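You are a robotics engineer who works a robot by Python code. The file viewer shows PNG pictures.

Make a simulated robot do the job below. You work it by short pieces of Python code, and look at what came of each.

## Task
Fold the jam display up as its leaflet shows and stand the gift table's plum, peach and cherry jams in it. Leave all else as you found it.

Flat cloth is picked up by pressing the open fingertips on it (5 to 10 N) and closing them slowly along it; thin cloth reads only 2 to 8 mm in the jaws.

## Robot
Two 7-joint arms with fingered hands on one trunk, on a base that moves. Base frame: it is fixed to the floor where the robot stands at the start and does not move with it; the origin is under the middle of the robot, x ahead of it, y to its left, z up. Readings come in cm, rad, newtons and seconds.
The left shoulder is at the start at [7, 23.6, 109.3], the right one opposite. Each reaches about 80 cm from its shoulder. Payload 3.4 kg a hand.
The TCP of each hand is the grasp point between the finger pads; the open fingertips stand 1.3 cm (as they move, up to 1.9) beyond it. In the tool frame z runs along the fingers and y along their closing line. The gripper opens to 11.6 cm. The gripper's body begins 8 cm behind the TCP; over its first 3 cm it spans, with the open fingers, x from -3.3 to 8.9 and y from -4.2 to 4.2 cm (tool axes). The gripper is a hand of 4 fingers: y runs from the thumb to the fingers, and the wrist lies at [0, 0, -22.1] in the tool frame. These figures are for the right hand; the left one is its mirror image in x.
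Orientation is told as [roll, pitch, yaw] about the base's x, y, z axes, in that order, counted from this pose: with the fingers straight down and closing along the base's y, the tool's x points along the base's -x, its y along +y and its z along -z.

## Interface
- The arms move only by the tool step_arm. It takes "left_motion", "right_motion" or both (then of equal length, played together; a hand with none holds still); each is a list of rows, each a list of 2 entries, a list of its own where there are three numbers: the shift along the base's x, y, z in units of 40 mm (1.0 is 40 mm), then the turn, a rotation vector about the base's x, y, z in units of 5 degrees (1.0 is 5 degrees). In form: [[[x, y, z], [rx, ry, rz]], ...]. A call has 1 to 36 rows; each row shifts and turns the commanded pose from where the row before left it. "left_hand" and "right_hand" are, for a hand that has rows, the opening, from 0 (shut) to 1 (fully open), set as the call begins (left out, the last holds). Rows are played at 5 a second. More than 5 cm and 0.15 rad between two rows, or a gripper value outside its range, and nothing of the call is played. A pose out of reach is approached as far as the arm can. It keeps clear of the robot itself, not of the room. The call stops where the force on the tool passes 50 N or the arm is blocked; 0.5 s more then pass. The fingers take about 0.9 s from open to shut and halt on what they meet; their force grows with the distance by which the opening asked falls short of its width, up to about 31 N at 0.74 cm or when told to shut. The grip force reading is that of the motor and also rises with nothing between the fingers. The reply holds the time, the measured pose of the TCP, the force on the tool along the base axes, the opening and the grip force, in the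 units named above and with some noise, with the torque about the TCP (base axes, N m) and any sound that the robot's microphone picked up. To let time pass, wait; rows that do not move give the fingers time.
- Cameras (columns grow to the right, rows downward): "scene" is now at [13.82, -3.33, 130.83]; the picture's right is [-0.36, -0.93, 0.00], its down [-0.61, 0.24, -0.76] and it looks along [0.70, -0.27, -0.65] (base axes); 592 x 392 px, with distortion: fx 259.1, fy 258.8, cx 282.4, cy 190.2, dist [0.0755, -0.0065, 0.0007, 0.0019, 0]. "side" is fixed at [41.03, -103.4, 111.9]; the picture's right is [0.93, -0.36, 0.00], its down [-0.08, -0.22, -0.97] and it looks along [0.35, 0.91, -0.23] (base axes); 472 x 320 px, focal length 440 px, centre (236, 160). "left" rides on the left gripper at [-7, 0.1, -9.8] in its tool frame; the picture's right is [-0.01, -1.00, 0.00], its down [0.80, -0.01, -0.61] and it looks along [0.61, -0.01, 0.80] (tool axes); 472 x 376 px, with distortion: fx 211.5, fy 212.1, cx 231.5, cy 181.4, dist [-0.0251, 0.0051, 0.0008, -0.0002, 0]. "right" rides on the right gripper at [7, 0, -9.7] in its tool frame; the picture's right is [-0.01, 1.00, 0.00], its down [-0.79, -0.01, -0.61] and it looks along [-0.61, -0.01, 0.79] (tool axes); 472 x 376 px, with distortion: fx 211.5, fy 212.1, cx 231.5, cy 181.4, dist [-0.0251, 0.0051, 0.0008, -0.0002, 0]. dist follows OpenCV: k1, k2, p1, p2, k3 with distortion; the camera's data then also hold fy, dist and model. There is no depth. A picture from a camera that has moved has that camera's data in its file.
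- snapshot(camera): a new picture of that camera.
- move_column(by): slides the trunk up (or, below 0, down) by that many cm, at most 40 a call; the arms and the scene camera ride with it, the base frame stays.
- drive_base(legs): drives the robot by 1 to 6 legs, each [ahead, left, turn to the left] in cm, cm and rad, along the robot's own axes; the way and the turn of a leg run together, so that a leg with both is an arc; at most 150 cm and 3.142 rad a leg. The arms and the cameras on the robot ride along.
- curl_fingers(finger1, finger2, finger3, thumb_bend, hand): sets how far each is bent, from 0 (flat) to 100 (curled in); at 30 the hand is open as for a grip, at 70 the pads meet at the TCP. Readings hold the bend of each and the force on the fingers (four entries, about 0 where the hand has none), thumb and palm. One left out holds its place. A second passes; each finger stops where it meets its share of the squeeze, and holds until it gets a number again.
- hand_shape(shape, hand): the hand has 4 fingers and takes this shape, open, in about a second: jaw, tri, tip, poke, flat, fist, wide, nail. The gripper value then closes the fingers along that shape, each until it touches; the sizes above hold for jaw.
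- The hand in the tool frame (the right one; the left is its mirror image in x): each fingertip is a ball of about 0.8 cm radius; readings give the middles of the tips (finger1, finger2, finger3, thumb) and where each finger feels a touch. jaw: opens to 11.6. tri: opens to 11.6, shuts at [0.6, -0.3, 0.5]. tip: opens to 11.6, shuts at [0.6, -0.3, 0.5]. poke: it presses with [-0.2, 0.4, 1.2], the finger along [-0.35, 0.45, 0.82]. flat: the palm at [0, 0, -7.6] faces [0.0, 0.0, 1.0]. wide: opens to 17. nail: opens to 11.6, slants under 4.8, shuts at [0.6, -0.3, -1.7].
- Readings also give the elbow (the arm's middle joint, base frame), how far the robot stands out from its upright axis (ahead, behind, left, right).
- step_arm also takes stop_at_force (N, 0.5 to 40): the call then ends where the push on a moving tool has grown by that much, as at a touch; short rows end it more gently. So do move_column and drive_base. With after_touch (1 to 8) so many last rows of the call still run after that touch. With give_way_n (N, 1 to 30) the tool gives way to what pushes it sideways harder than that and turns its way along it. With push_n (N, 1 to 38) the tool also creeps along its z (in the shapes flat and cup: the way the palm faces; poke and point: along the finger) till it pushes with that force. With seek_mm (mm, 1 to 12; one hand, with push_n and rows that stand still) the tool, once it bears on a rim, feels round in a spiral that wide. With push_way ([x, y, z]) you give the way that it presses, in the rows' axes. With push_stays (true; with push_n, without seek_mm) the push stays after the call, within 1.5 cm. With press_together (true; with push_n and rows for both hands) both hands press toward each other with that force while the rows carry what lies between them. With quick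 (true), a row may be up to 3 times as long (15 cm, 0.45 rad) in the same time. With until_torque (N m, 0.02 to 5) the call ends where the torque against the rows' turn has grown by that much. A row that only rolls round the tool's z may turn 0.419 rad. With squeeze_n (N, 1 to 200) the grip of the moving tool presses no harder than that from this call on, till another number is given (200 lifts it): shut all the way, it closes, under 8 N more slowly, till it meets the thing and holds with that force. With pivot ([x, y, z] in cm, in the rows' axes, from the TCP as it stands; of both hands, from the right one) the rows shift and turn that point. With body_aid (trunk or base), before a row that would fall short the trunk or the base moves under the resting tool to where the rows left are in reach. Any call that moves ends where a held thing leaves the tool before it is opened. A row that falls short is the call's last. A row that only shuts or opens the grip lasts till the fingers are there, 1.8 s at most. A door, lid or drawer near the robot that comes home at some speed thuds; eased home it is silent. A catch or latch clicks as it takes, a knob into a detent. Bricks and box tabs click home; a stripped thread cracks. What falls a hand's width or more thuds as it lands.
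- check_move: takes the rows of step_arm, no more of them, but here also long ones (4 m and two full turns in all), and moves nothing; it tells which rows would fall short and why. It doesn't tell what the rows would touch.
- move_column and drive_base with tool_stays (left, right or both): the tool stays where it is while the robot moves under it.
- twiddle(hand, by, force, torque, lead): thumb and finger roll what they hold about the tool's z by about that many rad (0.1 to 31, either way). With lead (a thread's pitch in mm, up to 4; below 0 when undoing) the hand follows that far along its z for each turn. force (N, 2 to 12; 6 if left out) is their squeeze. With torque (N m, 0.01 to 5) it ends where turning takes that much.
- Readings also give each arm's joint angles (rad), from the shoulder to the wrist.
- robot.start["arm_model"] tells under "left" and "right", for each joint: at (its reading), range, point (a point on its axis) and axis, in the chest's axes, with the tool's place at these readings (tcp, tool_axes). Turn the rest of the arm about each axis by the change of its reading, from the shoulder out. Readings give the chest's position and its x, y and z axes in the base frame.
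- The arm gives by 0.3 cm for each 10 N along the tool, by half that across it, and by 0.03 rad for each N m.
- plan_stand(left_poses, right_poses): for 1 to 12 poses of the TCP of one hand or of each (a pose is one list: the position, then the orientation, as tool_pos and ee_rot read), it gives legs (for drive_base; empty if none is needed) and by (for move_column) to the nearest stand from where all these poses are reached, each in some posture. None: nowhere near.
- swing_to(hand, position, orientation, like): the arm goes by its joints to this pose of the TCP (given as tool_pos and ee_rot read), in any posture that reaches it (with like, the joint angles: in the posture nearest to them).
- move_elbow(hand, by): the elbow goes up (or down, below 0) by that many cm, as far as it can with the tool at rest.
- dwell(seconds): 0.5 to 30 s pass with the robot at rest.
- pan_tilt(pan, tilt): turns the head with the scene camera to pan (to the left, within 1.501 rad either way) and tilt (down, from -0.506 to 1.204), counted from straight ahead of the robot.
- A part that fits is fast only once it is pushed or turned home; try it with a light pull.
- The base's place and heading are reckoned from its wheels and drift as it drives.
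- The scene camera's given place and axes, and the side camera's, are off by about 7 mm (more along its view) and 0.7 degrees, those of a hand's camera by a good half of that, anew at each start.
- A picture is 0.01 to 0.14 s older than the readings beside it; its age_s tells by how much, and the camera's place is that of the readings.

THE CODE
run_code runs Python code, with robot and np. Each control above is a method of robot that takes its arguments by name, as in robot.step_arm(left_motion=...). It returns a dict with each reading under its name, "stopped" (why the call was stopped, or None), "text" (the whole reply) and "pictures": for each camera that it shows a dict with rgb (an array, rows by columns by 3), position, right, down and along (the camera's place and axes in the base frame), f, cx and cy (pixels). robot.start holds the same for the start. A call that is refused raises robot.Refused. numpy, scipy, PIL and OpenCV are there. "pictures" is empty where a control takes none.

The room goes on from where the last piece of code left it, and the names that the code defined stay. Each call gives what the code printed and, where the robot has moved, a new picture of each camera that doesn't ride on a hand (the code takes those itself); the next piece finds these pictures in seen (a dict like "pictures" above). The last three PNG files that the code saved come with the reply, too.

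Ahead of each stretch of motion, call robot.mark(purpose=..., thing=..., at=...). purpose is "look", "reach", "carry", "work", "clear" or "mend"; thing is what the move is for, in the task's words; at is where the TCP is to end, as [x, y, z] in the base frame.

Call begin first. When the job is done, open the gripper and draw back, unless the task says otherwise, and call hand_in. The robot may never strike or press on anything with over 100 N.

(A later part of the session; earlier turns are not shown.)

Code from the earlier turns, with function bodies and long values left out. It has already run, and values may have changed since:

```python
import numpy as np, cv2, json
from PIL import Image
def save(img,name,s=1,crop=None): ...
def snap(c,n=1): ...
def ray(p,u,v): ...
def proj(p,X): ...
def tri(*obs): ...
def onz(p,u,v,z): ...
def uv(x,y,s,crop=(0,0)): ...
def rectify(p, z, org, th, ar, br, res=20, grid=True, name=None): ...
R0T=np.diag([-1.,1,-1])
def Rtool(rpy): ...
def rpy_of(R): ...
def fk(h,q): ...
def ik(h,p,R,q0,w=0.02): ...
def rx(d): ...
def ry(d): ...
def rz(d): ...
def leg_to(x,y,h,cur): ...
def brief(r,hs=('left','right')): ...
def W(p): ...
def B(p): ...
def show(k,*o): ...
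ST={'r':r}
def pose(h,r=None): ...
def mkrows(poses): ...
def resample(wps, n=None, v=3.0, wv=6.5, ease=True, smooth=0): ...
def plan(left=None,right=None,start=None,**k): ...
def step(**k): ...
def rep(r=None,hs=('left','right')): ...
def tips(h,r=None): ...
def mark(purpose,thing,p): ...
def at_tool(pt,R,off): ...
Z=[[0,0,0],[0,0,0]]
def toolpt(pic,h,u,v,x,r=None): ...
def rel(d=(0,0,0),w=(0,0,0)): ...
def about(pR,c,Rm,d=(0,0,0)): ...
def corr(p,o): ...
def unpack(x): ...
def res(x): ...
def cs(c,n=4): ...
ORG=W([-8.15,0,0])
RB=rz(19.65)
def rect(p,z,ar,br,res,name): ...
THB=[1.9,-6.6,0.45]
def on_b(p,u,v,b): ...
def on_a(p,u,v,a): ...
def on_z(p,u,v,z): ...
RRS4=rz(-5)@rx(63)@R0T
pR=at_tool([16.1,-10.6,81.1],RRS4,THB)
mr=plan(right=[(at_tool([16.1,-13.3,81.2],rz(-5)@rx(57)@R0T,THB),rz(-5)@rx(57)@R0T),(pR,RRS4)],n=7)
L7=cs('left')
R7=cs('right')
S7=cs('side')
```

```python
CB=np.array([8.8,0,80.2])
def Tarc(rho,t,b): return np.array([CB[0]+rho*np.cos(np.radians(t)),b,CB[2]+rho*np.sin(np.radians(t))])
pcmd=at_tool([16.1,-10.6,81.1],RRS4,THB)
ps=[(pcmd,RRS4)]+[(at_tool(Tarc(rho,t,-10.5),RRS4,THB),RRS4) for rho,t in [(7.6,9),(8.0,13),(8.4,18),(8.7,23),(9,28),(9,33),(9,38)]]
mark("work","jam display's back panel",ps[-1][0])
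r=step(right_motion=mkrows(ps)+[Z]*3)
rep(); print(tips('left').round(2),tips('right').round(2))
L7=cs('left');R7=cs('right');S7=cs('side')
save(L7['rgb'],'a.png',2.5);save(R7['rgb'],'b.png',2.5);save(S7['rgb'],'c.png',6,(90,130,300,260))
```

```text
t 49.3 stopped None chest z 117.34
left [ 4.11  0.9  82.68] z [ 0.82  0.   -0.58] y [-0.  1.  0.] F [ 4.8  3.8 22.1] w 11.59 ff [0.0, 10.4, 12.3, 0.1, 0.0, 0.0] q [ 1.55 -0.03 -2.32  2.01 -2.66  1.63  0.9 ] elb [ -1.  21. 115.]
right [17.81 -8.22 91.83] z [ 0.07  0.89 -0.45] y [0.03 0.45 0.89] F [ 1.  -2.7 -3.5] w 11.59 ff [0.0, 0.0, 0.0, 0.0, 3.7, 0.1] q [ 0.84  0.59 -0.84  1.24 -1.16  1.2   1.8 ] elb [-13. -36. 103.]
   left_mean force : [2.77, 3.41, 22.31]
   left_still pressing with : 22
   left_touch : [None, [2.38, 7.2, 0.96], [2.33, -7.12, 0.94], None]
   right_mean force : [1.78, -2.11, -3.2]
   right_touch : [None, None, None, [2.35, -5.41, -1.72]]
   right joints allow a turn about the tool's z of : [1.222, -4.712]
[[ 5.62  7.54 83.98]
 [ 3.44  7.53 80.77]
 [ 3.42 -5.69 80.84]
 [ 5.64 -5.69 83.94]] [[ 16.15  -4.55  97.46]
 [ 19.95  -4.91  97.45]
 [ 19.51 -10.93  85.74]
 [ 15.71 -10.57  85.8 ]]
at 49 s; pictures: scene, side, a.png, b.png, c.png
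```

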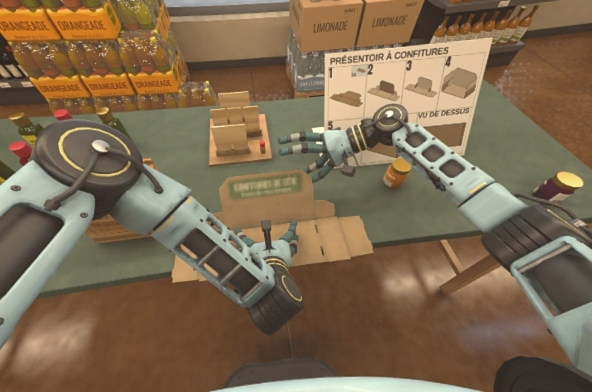

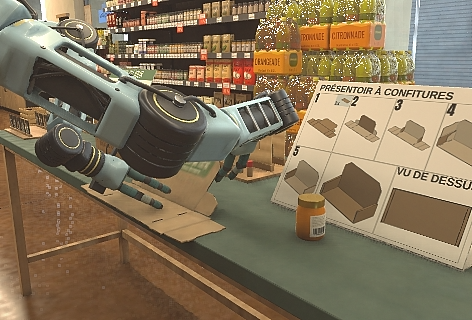

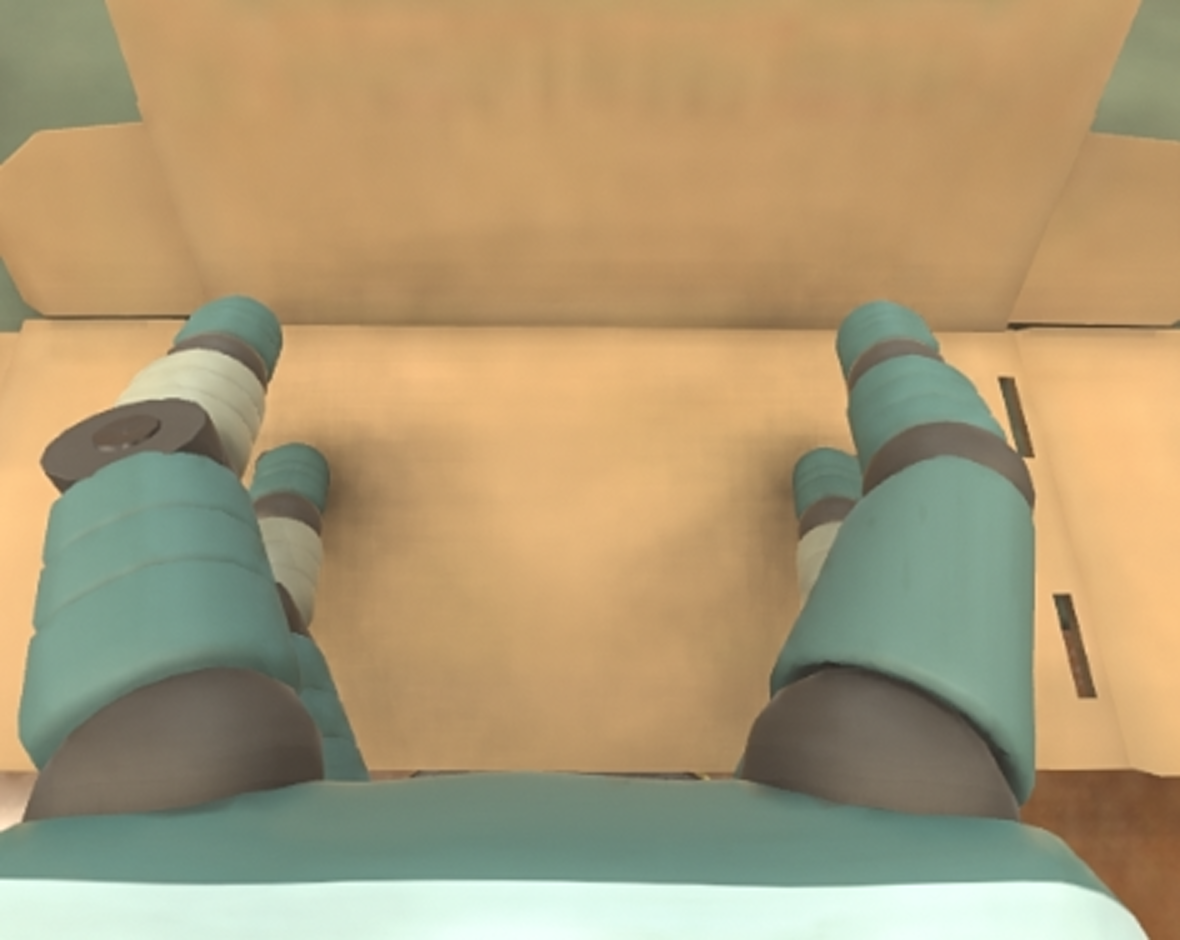

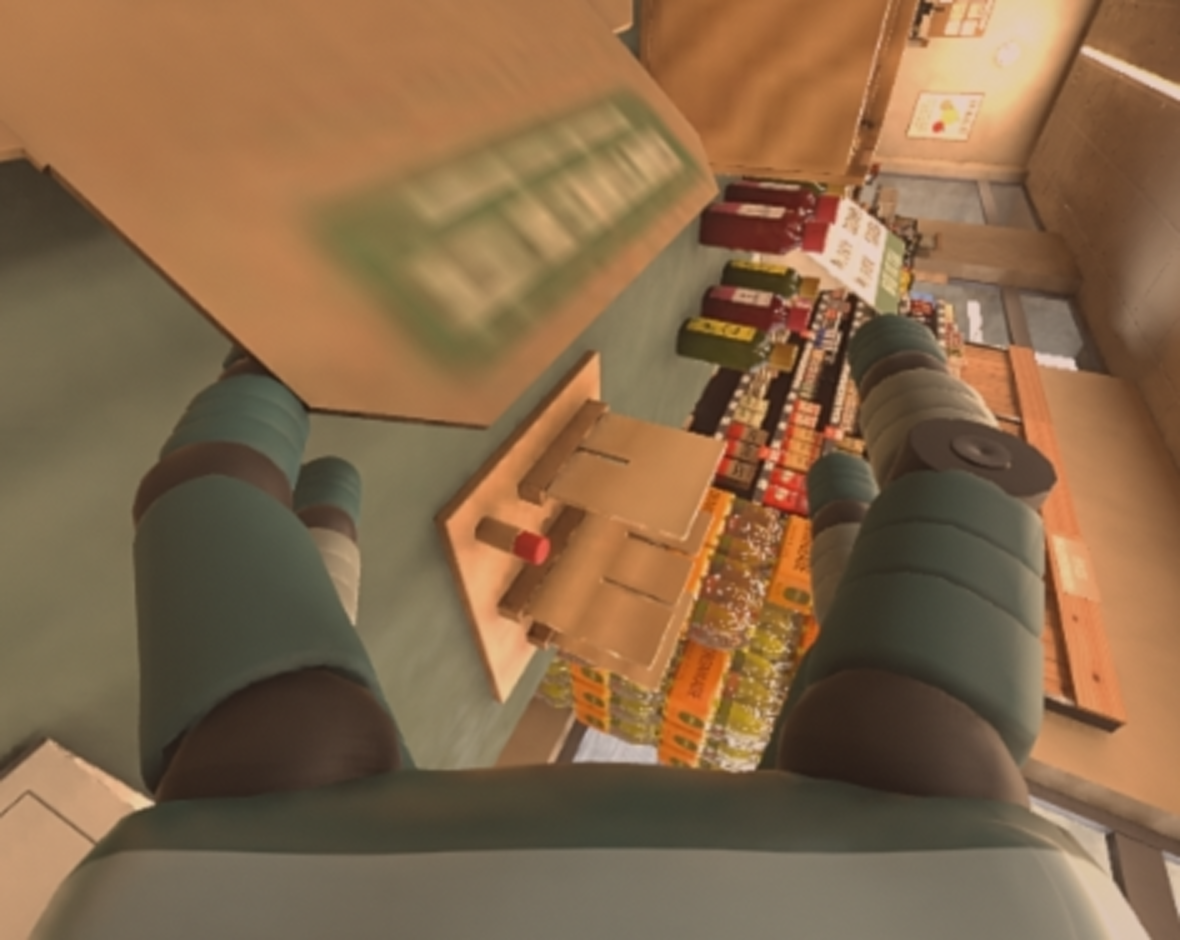

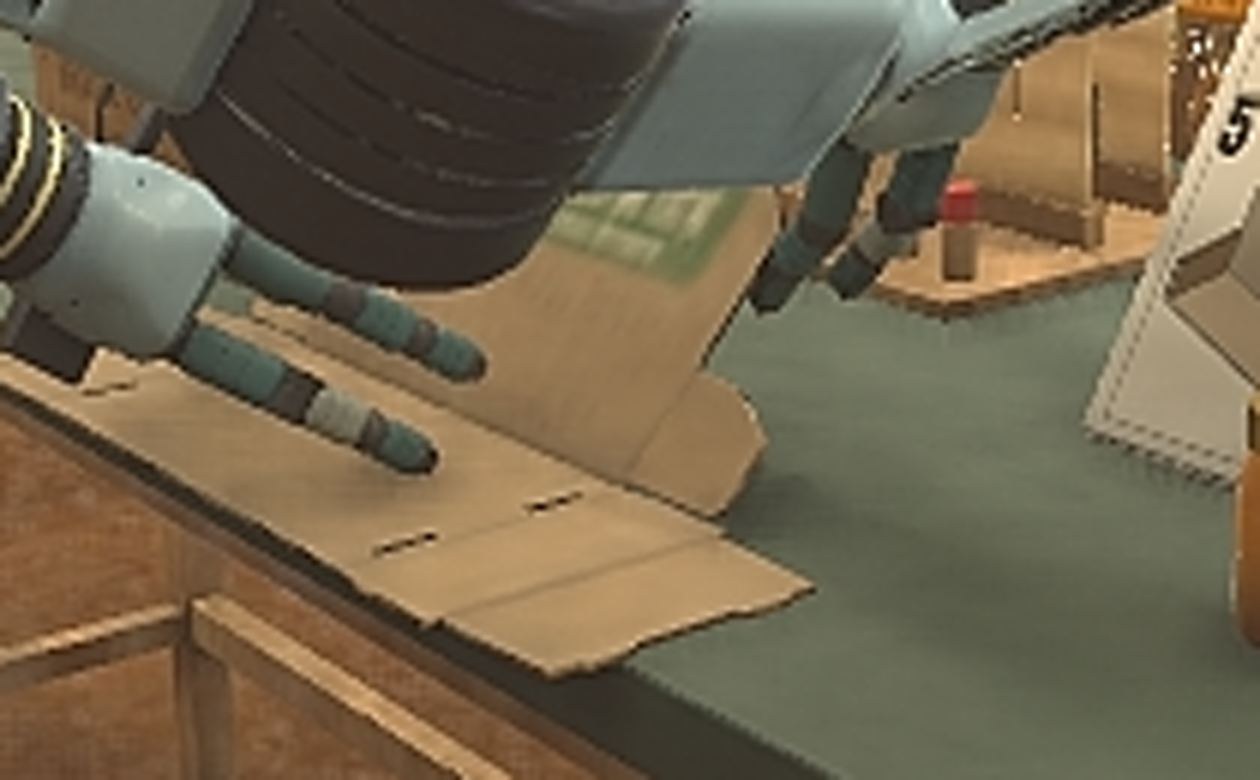

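```python
ps=[(at_tool(Tarc(9,t,-10.5+min(1,(t-38)/40)*0.6),RRS4,THB),RRS4) for t in [38,43,51,59,67,75,83,90,96,100,103]]
mark("work","jam display's back panel",ps[-1][0])
r=step(right_motion=mkrows(ps)+[Z]*3)
CMDR=ps[-1]
rep(); print(tips('left').round(2),tips('right').round(2))
L7=cs('left');R7=cs('right');S7=cs('side');C7=cs('scene')
save(C7['rgb'],'a.png',7,(160,120,400,300));save(R7['rgb'],'b.png',2.5);save(S7['rgb'],'c.png',6,(90,110,300,260))
```

```text
t 52.2 stopped None chest z 117.32
left [ 4.08  0.95 82.68] z [ 0.82  0.   -0.58] y [-0.  1.  0.] F [ 3.1  2.4 22.6] w 11.59 ff [0.1, 11.1, 11.2, 0.0, 0.0, 0.0] q [ 1.55 -0.04 -2.32  2.   -2.66  1.63  0.9 ] elb [ -1.  21. 115.]
right [ 8.71 -7.5  95.1 ] z [ 0.08  0.89 -0.45] y [0.03 0.45 0.89] F [1.5 1.7 0.7] w 11.59 ff [0.0, 0.1, 0.0, 0.1, 2.3, 0.0] q [ 0.66  0.88 -0.8   1.79 -1.15  1.03  2.02] elb [-20. -42. 104.]
   left_mean force : [2.26, 3.12, 22.04]
   left_still pressing with : 22
   left_touch : [None, [2.28, 7.26, 1.0], [2.32, -7.26, 0.92], None]
   right_mean force : [1.68, 1.27, 1.02]
   right_touch : [None, None, None, [2.53, -6.83, 0.77]]
   right joints allow a turn about the tool's z of : [1.047, -5.061]
[[ 5.6   7.59 83.99]
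 [ 3.41  7.58 80.78]
 [ 3.26 -5.64 80.82]
 [ 5.62 -5.64 83.93]] [[  7.06  -3.84 100.73]
 [ 10.86  -4.21 100.73]
 [ 10.4  -10.19  89.01]
 [  6.74  -9.86  89.07]]
at 52 s; pictures: scene, side, a.png, b.png, c.png
```

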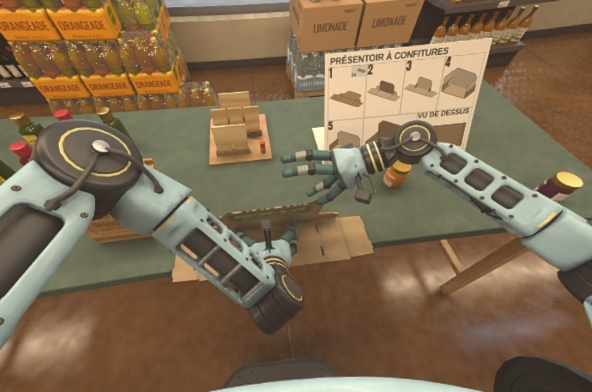

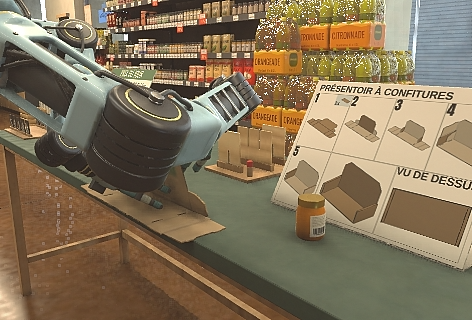

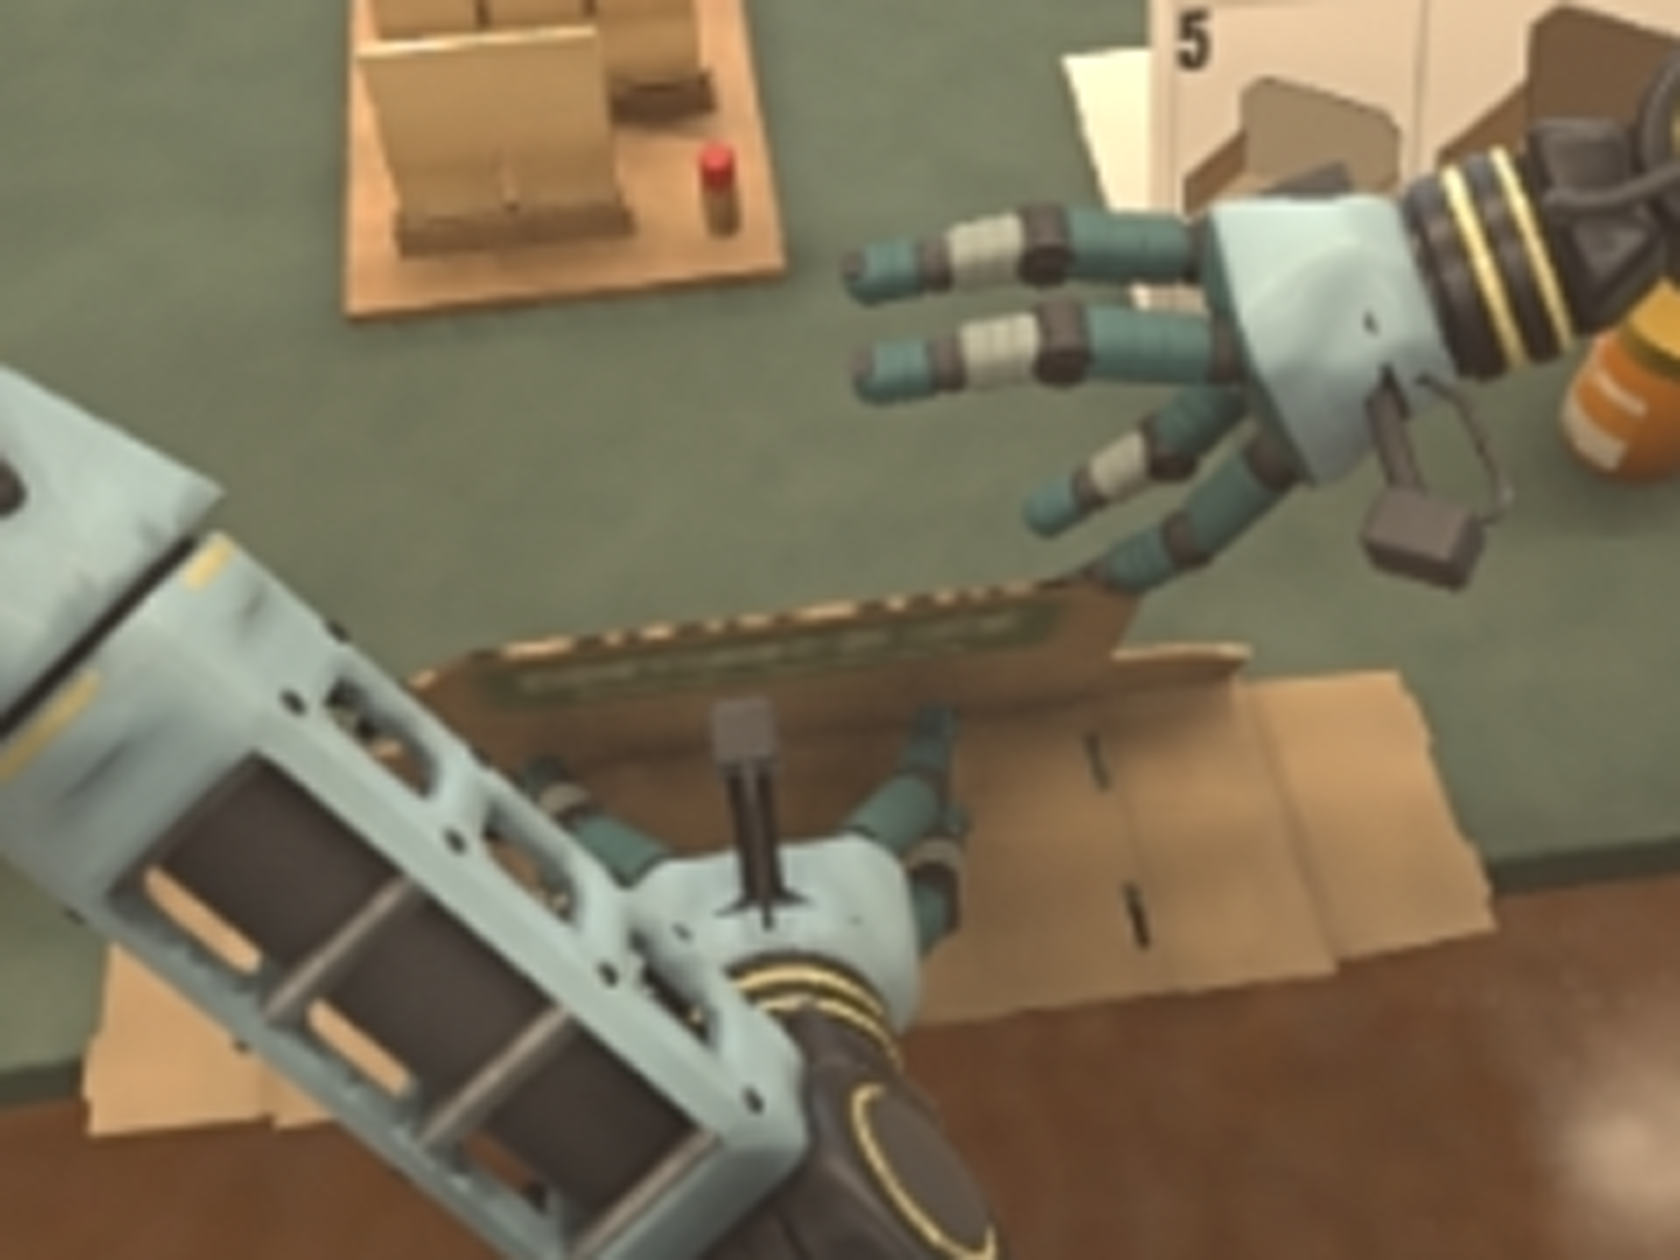

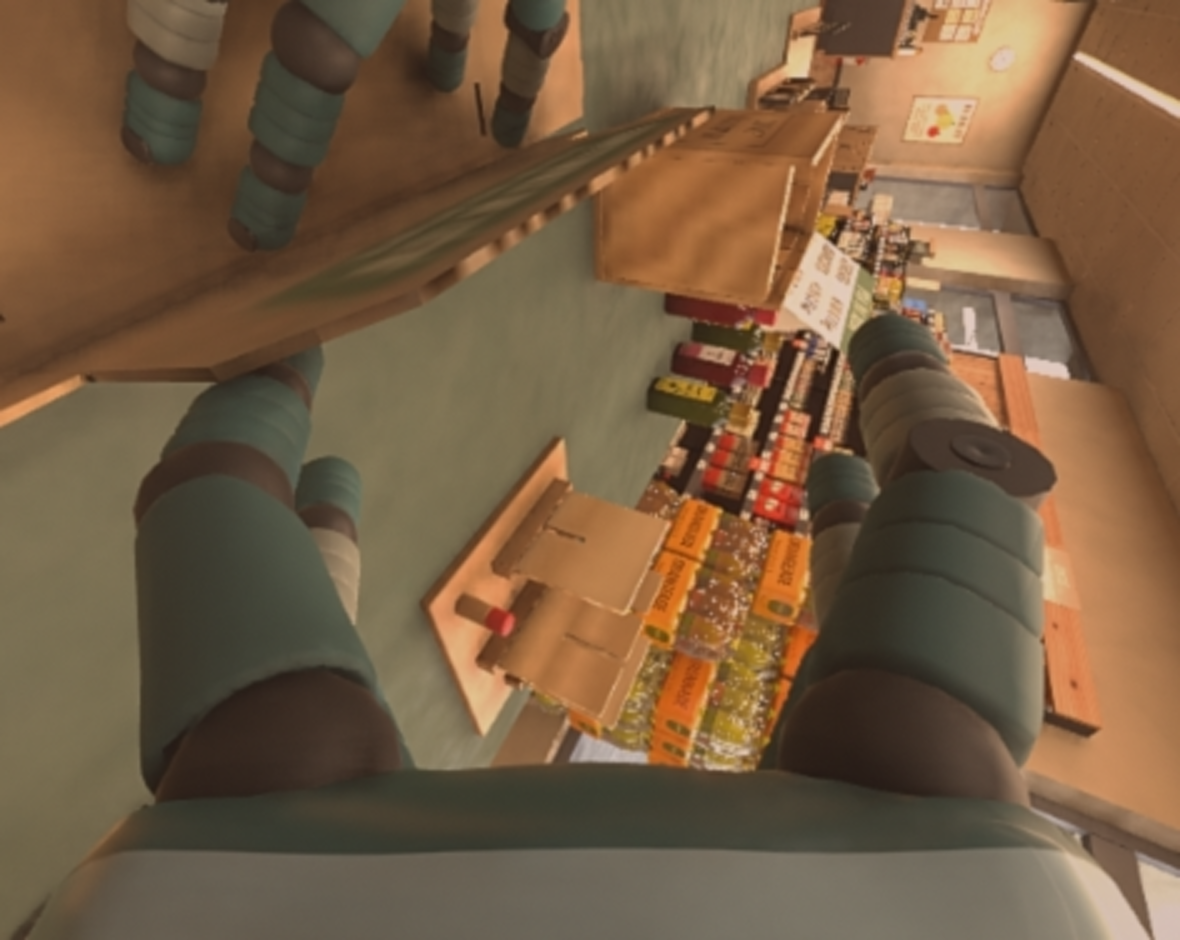

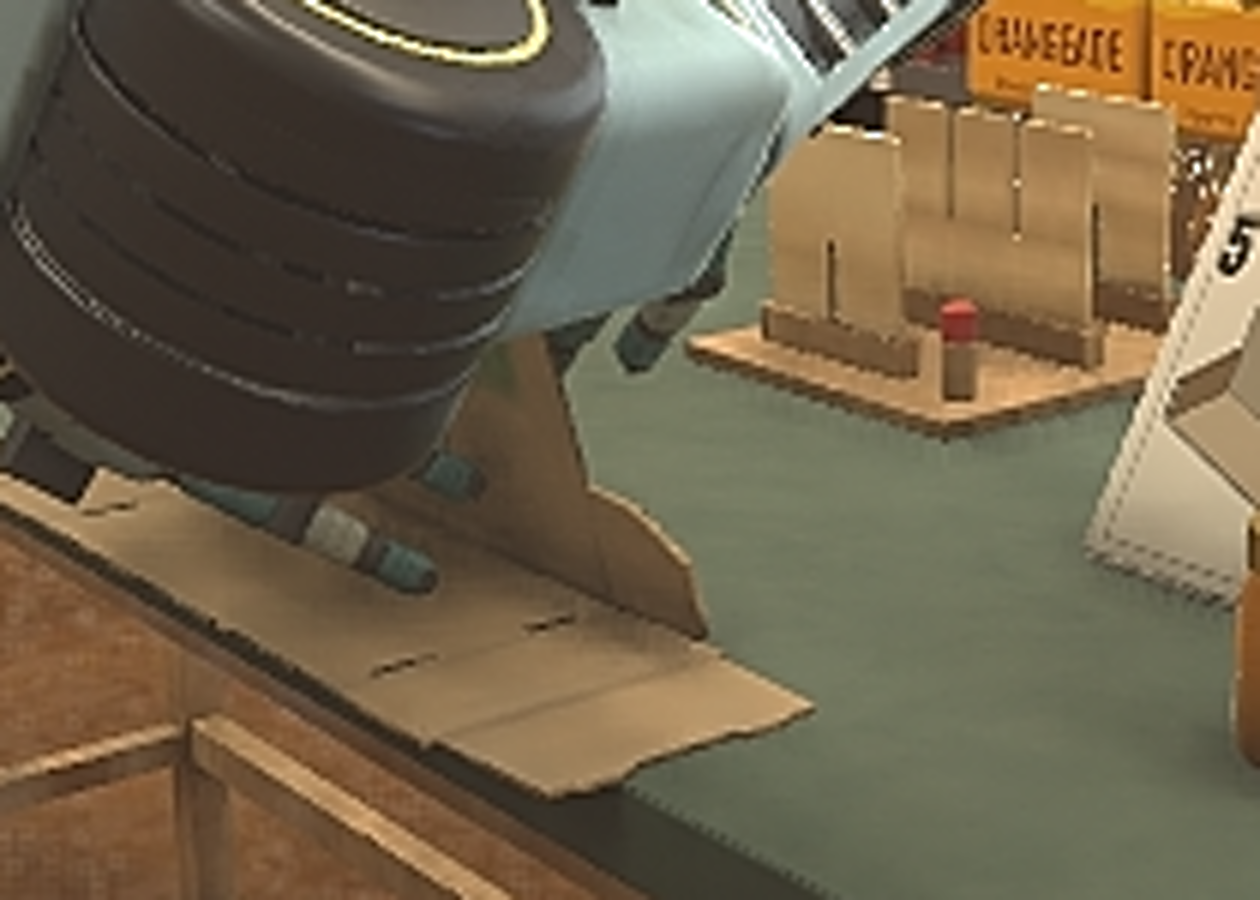

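```python
ps=[CMDR]+[(at_tool(Tarc(rho,t,b),RRS4,THB),RRS4) for rho,t,b in [(9,99,-9.9),(9,92,-9.9),(9,84,-10.0),(8.8,76,-10.3),(8.6,70,-10.9)]]
mark("reach","jam display's right ear",ps[-1][0])
r=step(right_motion=mkrows(ps)+[Z]*2)
CMDR=ps[-1]
rep(hs=('right',))
def model(pz=(-2.55,-0.75,0),back=90,eL=0,eR=0,wL=(0,0,0),wR=(0,0,0)):
    # polylines in the working frame; t: from the front edge, s: to the left
    Lns={};zc=80.1;D=11.35
    def T(P): return np.array([rz(pz[2])@np.array(p,float)+[pz[0],pz[1],zc] for p in P])
    Lns['base']=T([[0,11.7,0],[0,-11.7,0],[D,-11.7,0],[D,11.7,0],[0,11.7,0]])
    Rb=ry(-back);ob=np.array([D,0,0])
    Lns['back']=T([ob+Rb@np.array(p,float) for p in [[0,11.5,0],[10.95,11.5,0],[13.45,9,0],[13.45,-9,0],[10.95,-11.5,0],[0,-11.5,0]]])
    for sg,e,w,n in ((1,eL,wL,'L'),(-1,eR,wR,'R')):
        c,s=np.cos(np.radians(e)),np.sin(np.radians(e))
        Lns['ear'+n]=T([ob+Rb@np.array([h,sg*(11.5+l*c),l*s]) for h,l in [(5.05,0),(4.85,2.75),(3.4,5.25),(0.7,5.25),(0.25,4.8),(0.25,0)]])
        A=np.radians(np.cumsum(w));dv=lambda a:np.array([0,sg*np.cos(a),np.sin(a)])
        p0=np.array([0,sg*11.7,0]);p1=p0+5.45*dv(A[0]);p2=p1+0.55*dv(A[1]);p3=p2+5.15*dv(A[2]);p4=p3+0.3*dv(A[2]);ex=np.array([1.,0,0])
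        Lns['out'+n]=T([p0-0.15*ex,p1-0.15*ex,p1+11.37*ex,p0+11.37*ex])
        Lns['in'+n]=T([p1+0.3*ex,p2+0.3*ex,p3+0.6*ex,p3+1.6*ex,p4+1.7*ex,p4+3.6*ex,p3+3.7*ex,p3+7.5*ex,p4+7.6*ex,p4+9.6*ex,p3+9.7*ex,p3+10.7*ex,p2+11*ex,p1+11*ex])
        for t0 in (2.63,8.6): Lns['slot%s%d'%(n,t0)]=T([[t0-1.2,sg*11.15,0.1],[t0+1.2,sg*11.15,0.1]])
    return Lns
def overlay(p,Lns,name,s=3,crop=None,col=(0,255,255)):
    x0,y0,x1,y1=crop or (0,0,p['rgb'].shape[1],p['rgb'].shape[0])
    im=np.ascontiguousarray(cv2.resize(p['rgb'][y0:y1,x0:x1],None,fx=s,fy=s,interpolation=cv2.INTER_CUBIC))
    for k,Pl in Lns.items():
        Q=np.concatenate([np.linspace(a,b,12) for a,b in zip(Pl[:-1],Pl[1:])]);Xw=ORG+Q@RB.T
        dv=Xw-p['position'];zz=dv@p['along'];ok=(zz>1)&(zz/np.linalg.norm(dv,axis=1)>0.45)
        U=(proj(p,Xw)-[x0,y0]+0.5)*s-0.5
        for i in range(len(U)-1):
            if ok[i] and ok[i+1]: cv2.line(im,tuple(int(round(v*8)) for v in U[i]),tuple(int(round(v*8)) for v in U[i+1]),col,1,cv2.LINE_AA,3)
    Image.fromarray(im).save(name)
L7=cs('left');R7=cs('right');S7=cs('side');C7=cs('scene')
M=model(back=90)
overlay(C7,M,'a.png',7,(160,120,400,300));overlay(R7,M,'b.png',2.5);overlay(L7,M,'c.png',2.5)
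```

```text
t 53.9 stopped None chest z 117.31
right [13.57 -8.54 94.46] z [ 0.08  0.89 -0.45] y [0.04 0.45 0.89] F [ 1.2  0.2 -0.3] w 11.59 ff [0.1, 0.1, 0.0, 0.1, 0.8, 0.0] q [ 0.76  0.75 -0.82  1.53 -1.14  1.13  1.93] elb [-16. -40. 103.]
   left_mean force : [1.88, 3.58, 21.93]
   left_still pressing with : 22
   left_touch : [None, [2.32, 7.36, 1.07], [2.23, -7.3, 1.01], None]
   right_mean force : [0.91, -0.02, -0.52]
   right_touch : [None, None, None, [2.65, -5.93, -1.26]]
   right joints allow a turn about the tool's z of : [1.222, -4.887]
at 54 s; pictures: scene, side, a.png, b.png, c.png
```

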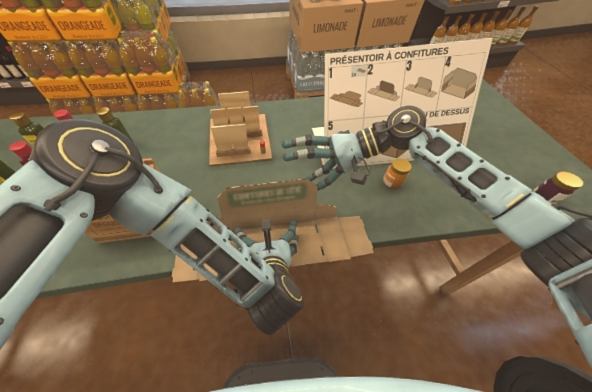

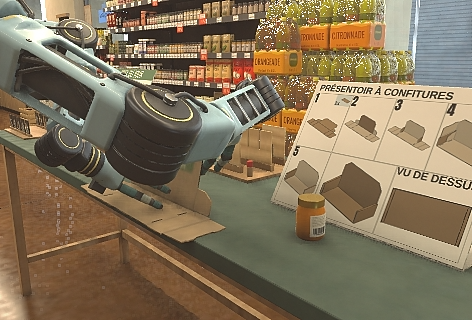

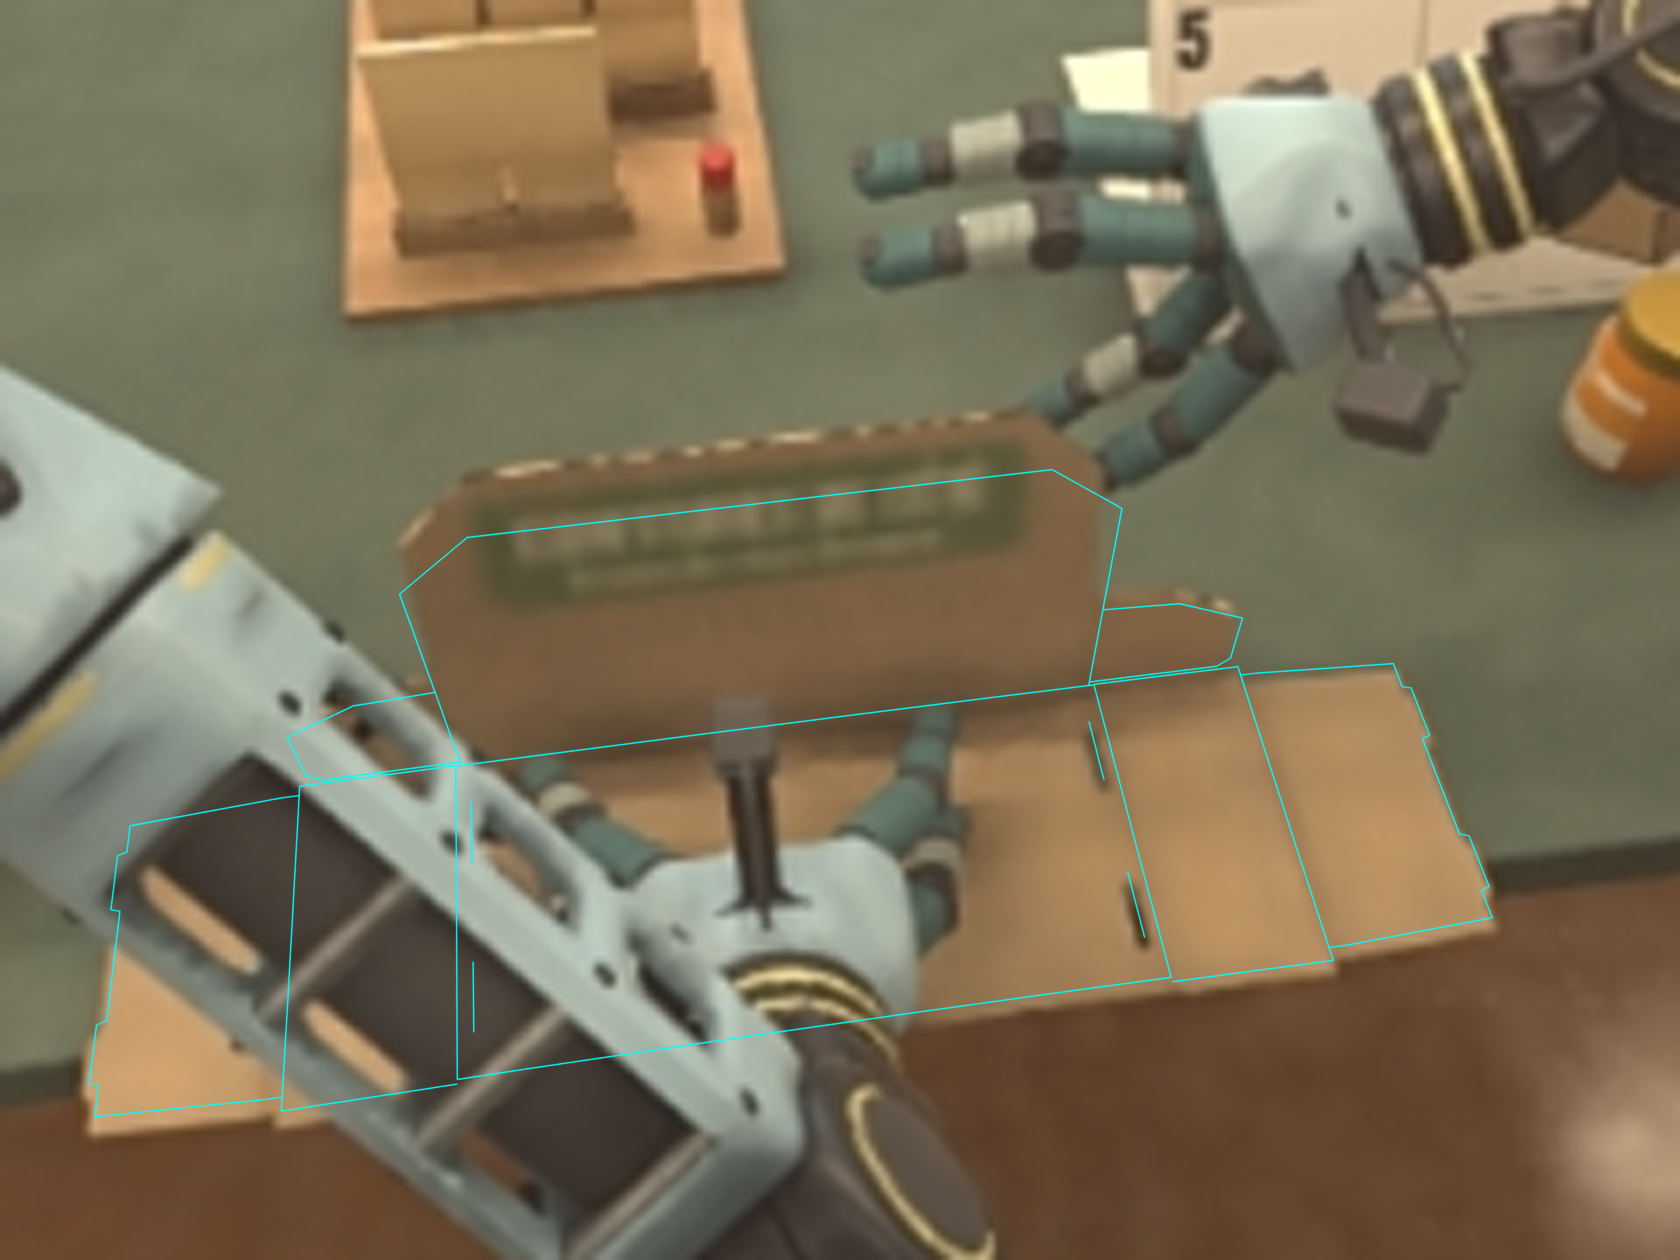

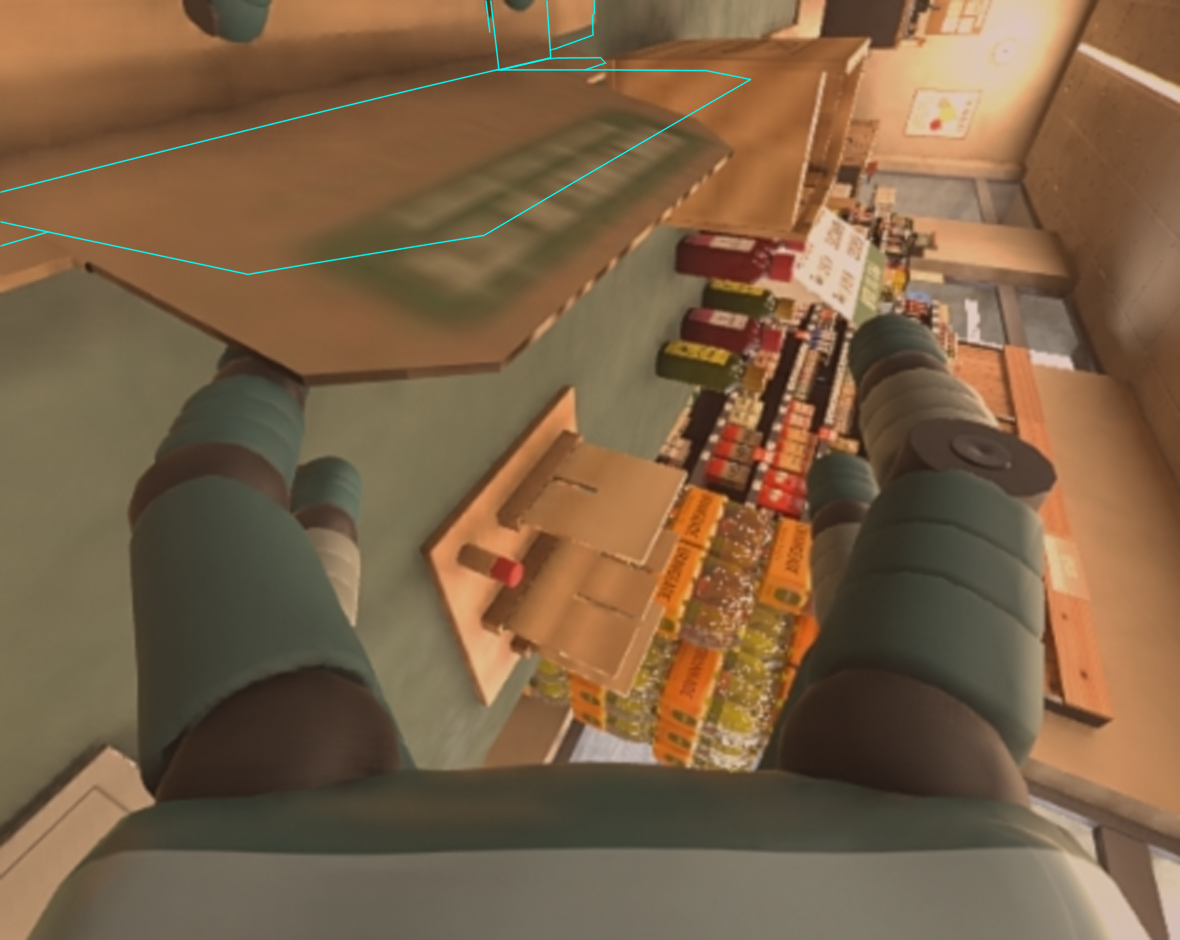

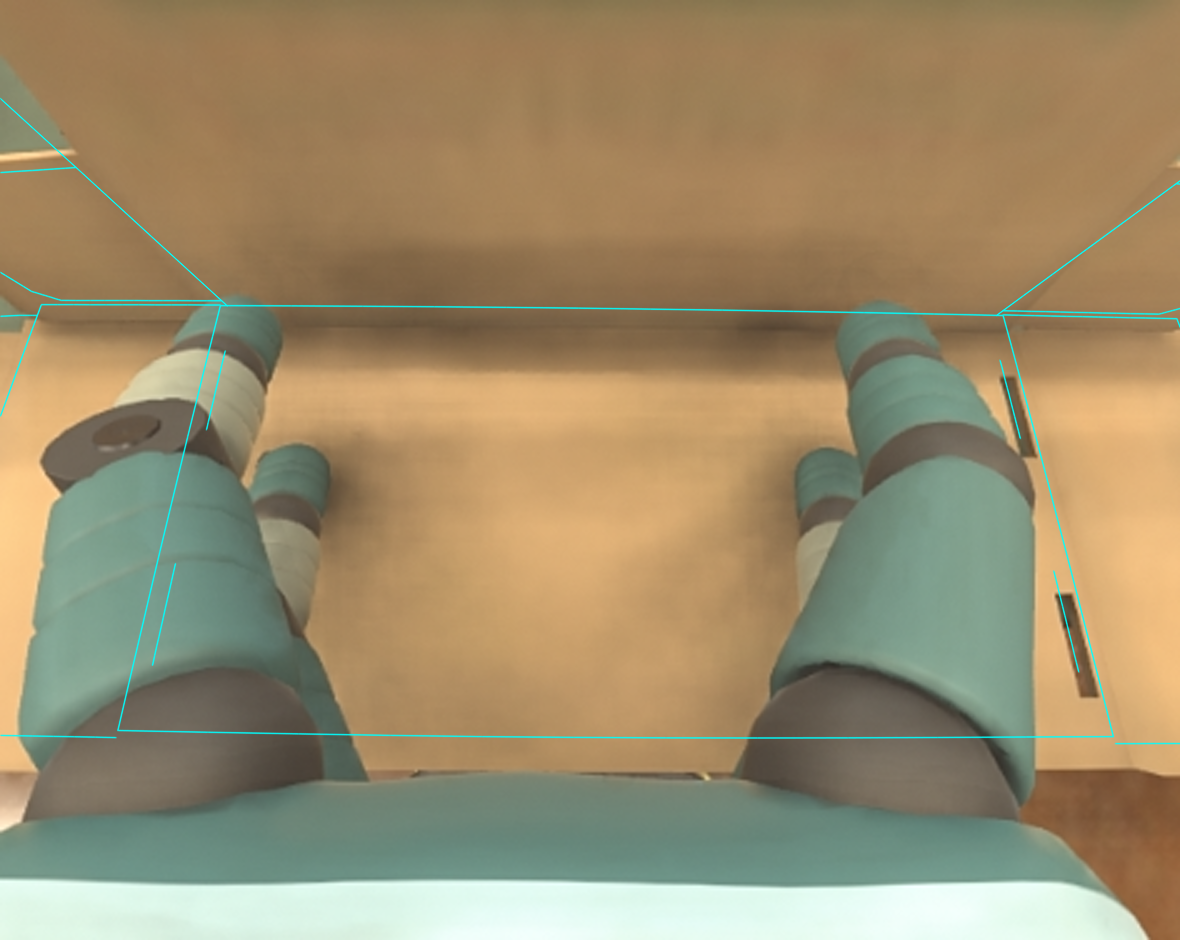

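```python
CB=np.array([8.25,0,80.15])
r=robot.dwell(seconds=1.0); ST['r']=r; print(r['right_finger forces'],RB.T@np.array(r['right_mean force']))
T0=CMDR[0]+CMDR[1]@np.array(THB)
ps=[CMDR]+[(at_tool(Tarc(rho,t,b),RRS4,THB),RRS4) for rho,t,b in [(8.8,62,-10.9),(8.8,55,-10.9),(8.8,48,-10.9),(8.8,43,-10.9)]]
mark("work","jam display's back panel",ps[-1][0])
r=step(right_motion=mkrows(ps)+[Z]*2)
CMDR=ps[-1]
rep(hs=('right',))
L7=cs('left');R7=cs('right');S7=cs('side');C7=cs('scene')
print([on_z(L7,*uv(x,y,2.5),80.2) for x,y in [(370,772),(1100,769),(1075,645),(1018,417)]])
PZ=(-3.1,-0.75,0.3)
M=model(PZ,back=60)
overlay(C7,M,'a.png',7,(160,120,400,300));overlay(R7,M,'b.png',2.5);overlay(L7,M,'c.png',2.5)
```

```text
[0.1, 0.0, 0.0, 0.1, 0.9, 0.0] [ 0.68275435  0.1278534  -0.58      ]
t 57.1 stopped None chest z 117.31
right [16.72 -8.49 92.27] z [ 0.08  0.89 -0.45] y [0.04 0.45 0.89] F [0.7 0.9 0.5] w 11.52 ff [0.0, 0.0, 0.0, 0.1, 0.0, 0.0] q [ 0.82  0.64 -0.84  1.32 -1.15  1.18  1.83] elb [-14. -37. 103.]
   left_mean force : [1.98, 2.35, 21.17]
   left_still pressing with : 22
   left_touch : [None, [2.29, 7.29, 0.88], [2.33, -7.32, 0.88], None]
   right_mean force : [0.34, -0.1, -0.41]
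   right joints allow a turn about the tool's z of : [1.222, -4.887]
[array([-3.28,  4.88, 80.2 ]), array([ -3.18, -11.84,  80.2 ]), array([ -0.49, -11.97,  80.2 ]), array([  5.49, -11.98,  80.2 ])]
at 57 s; pictures: scene, side, a.png, b.png, c.png
```

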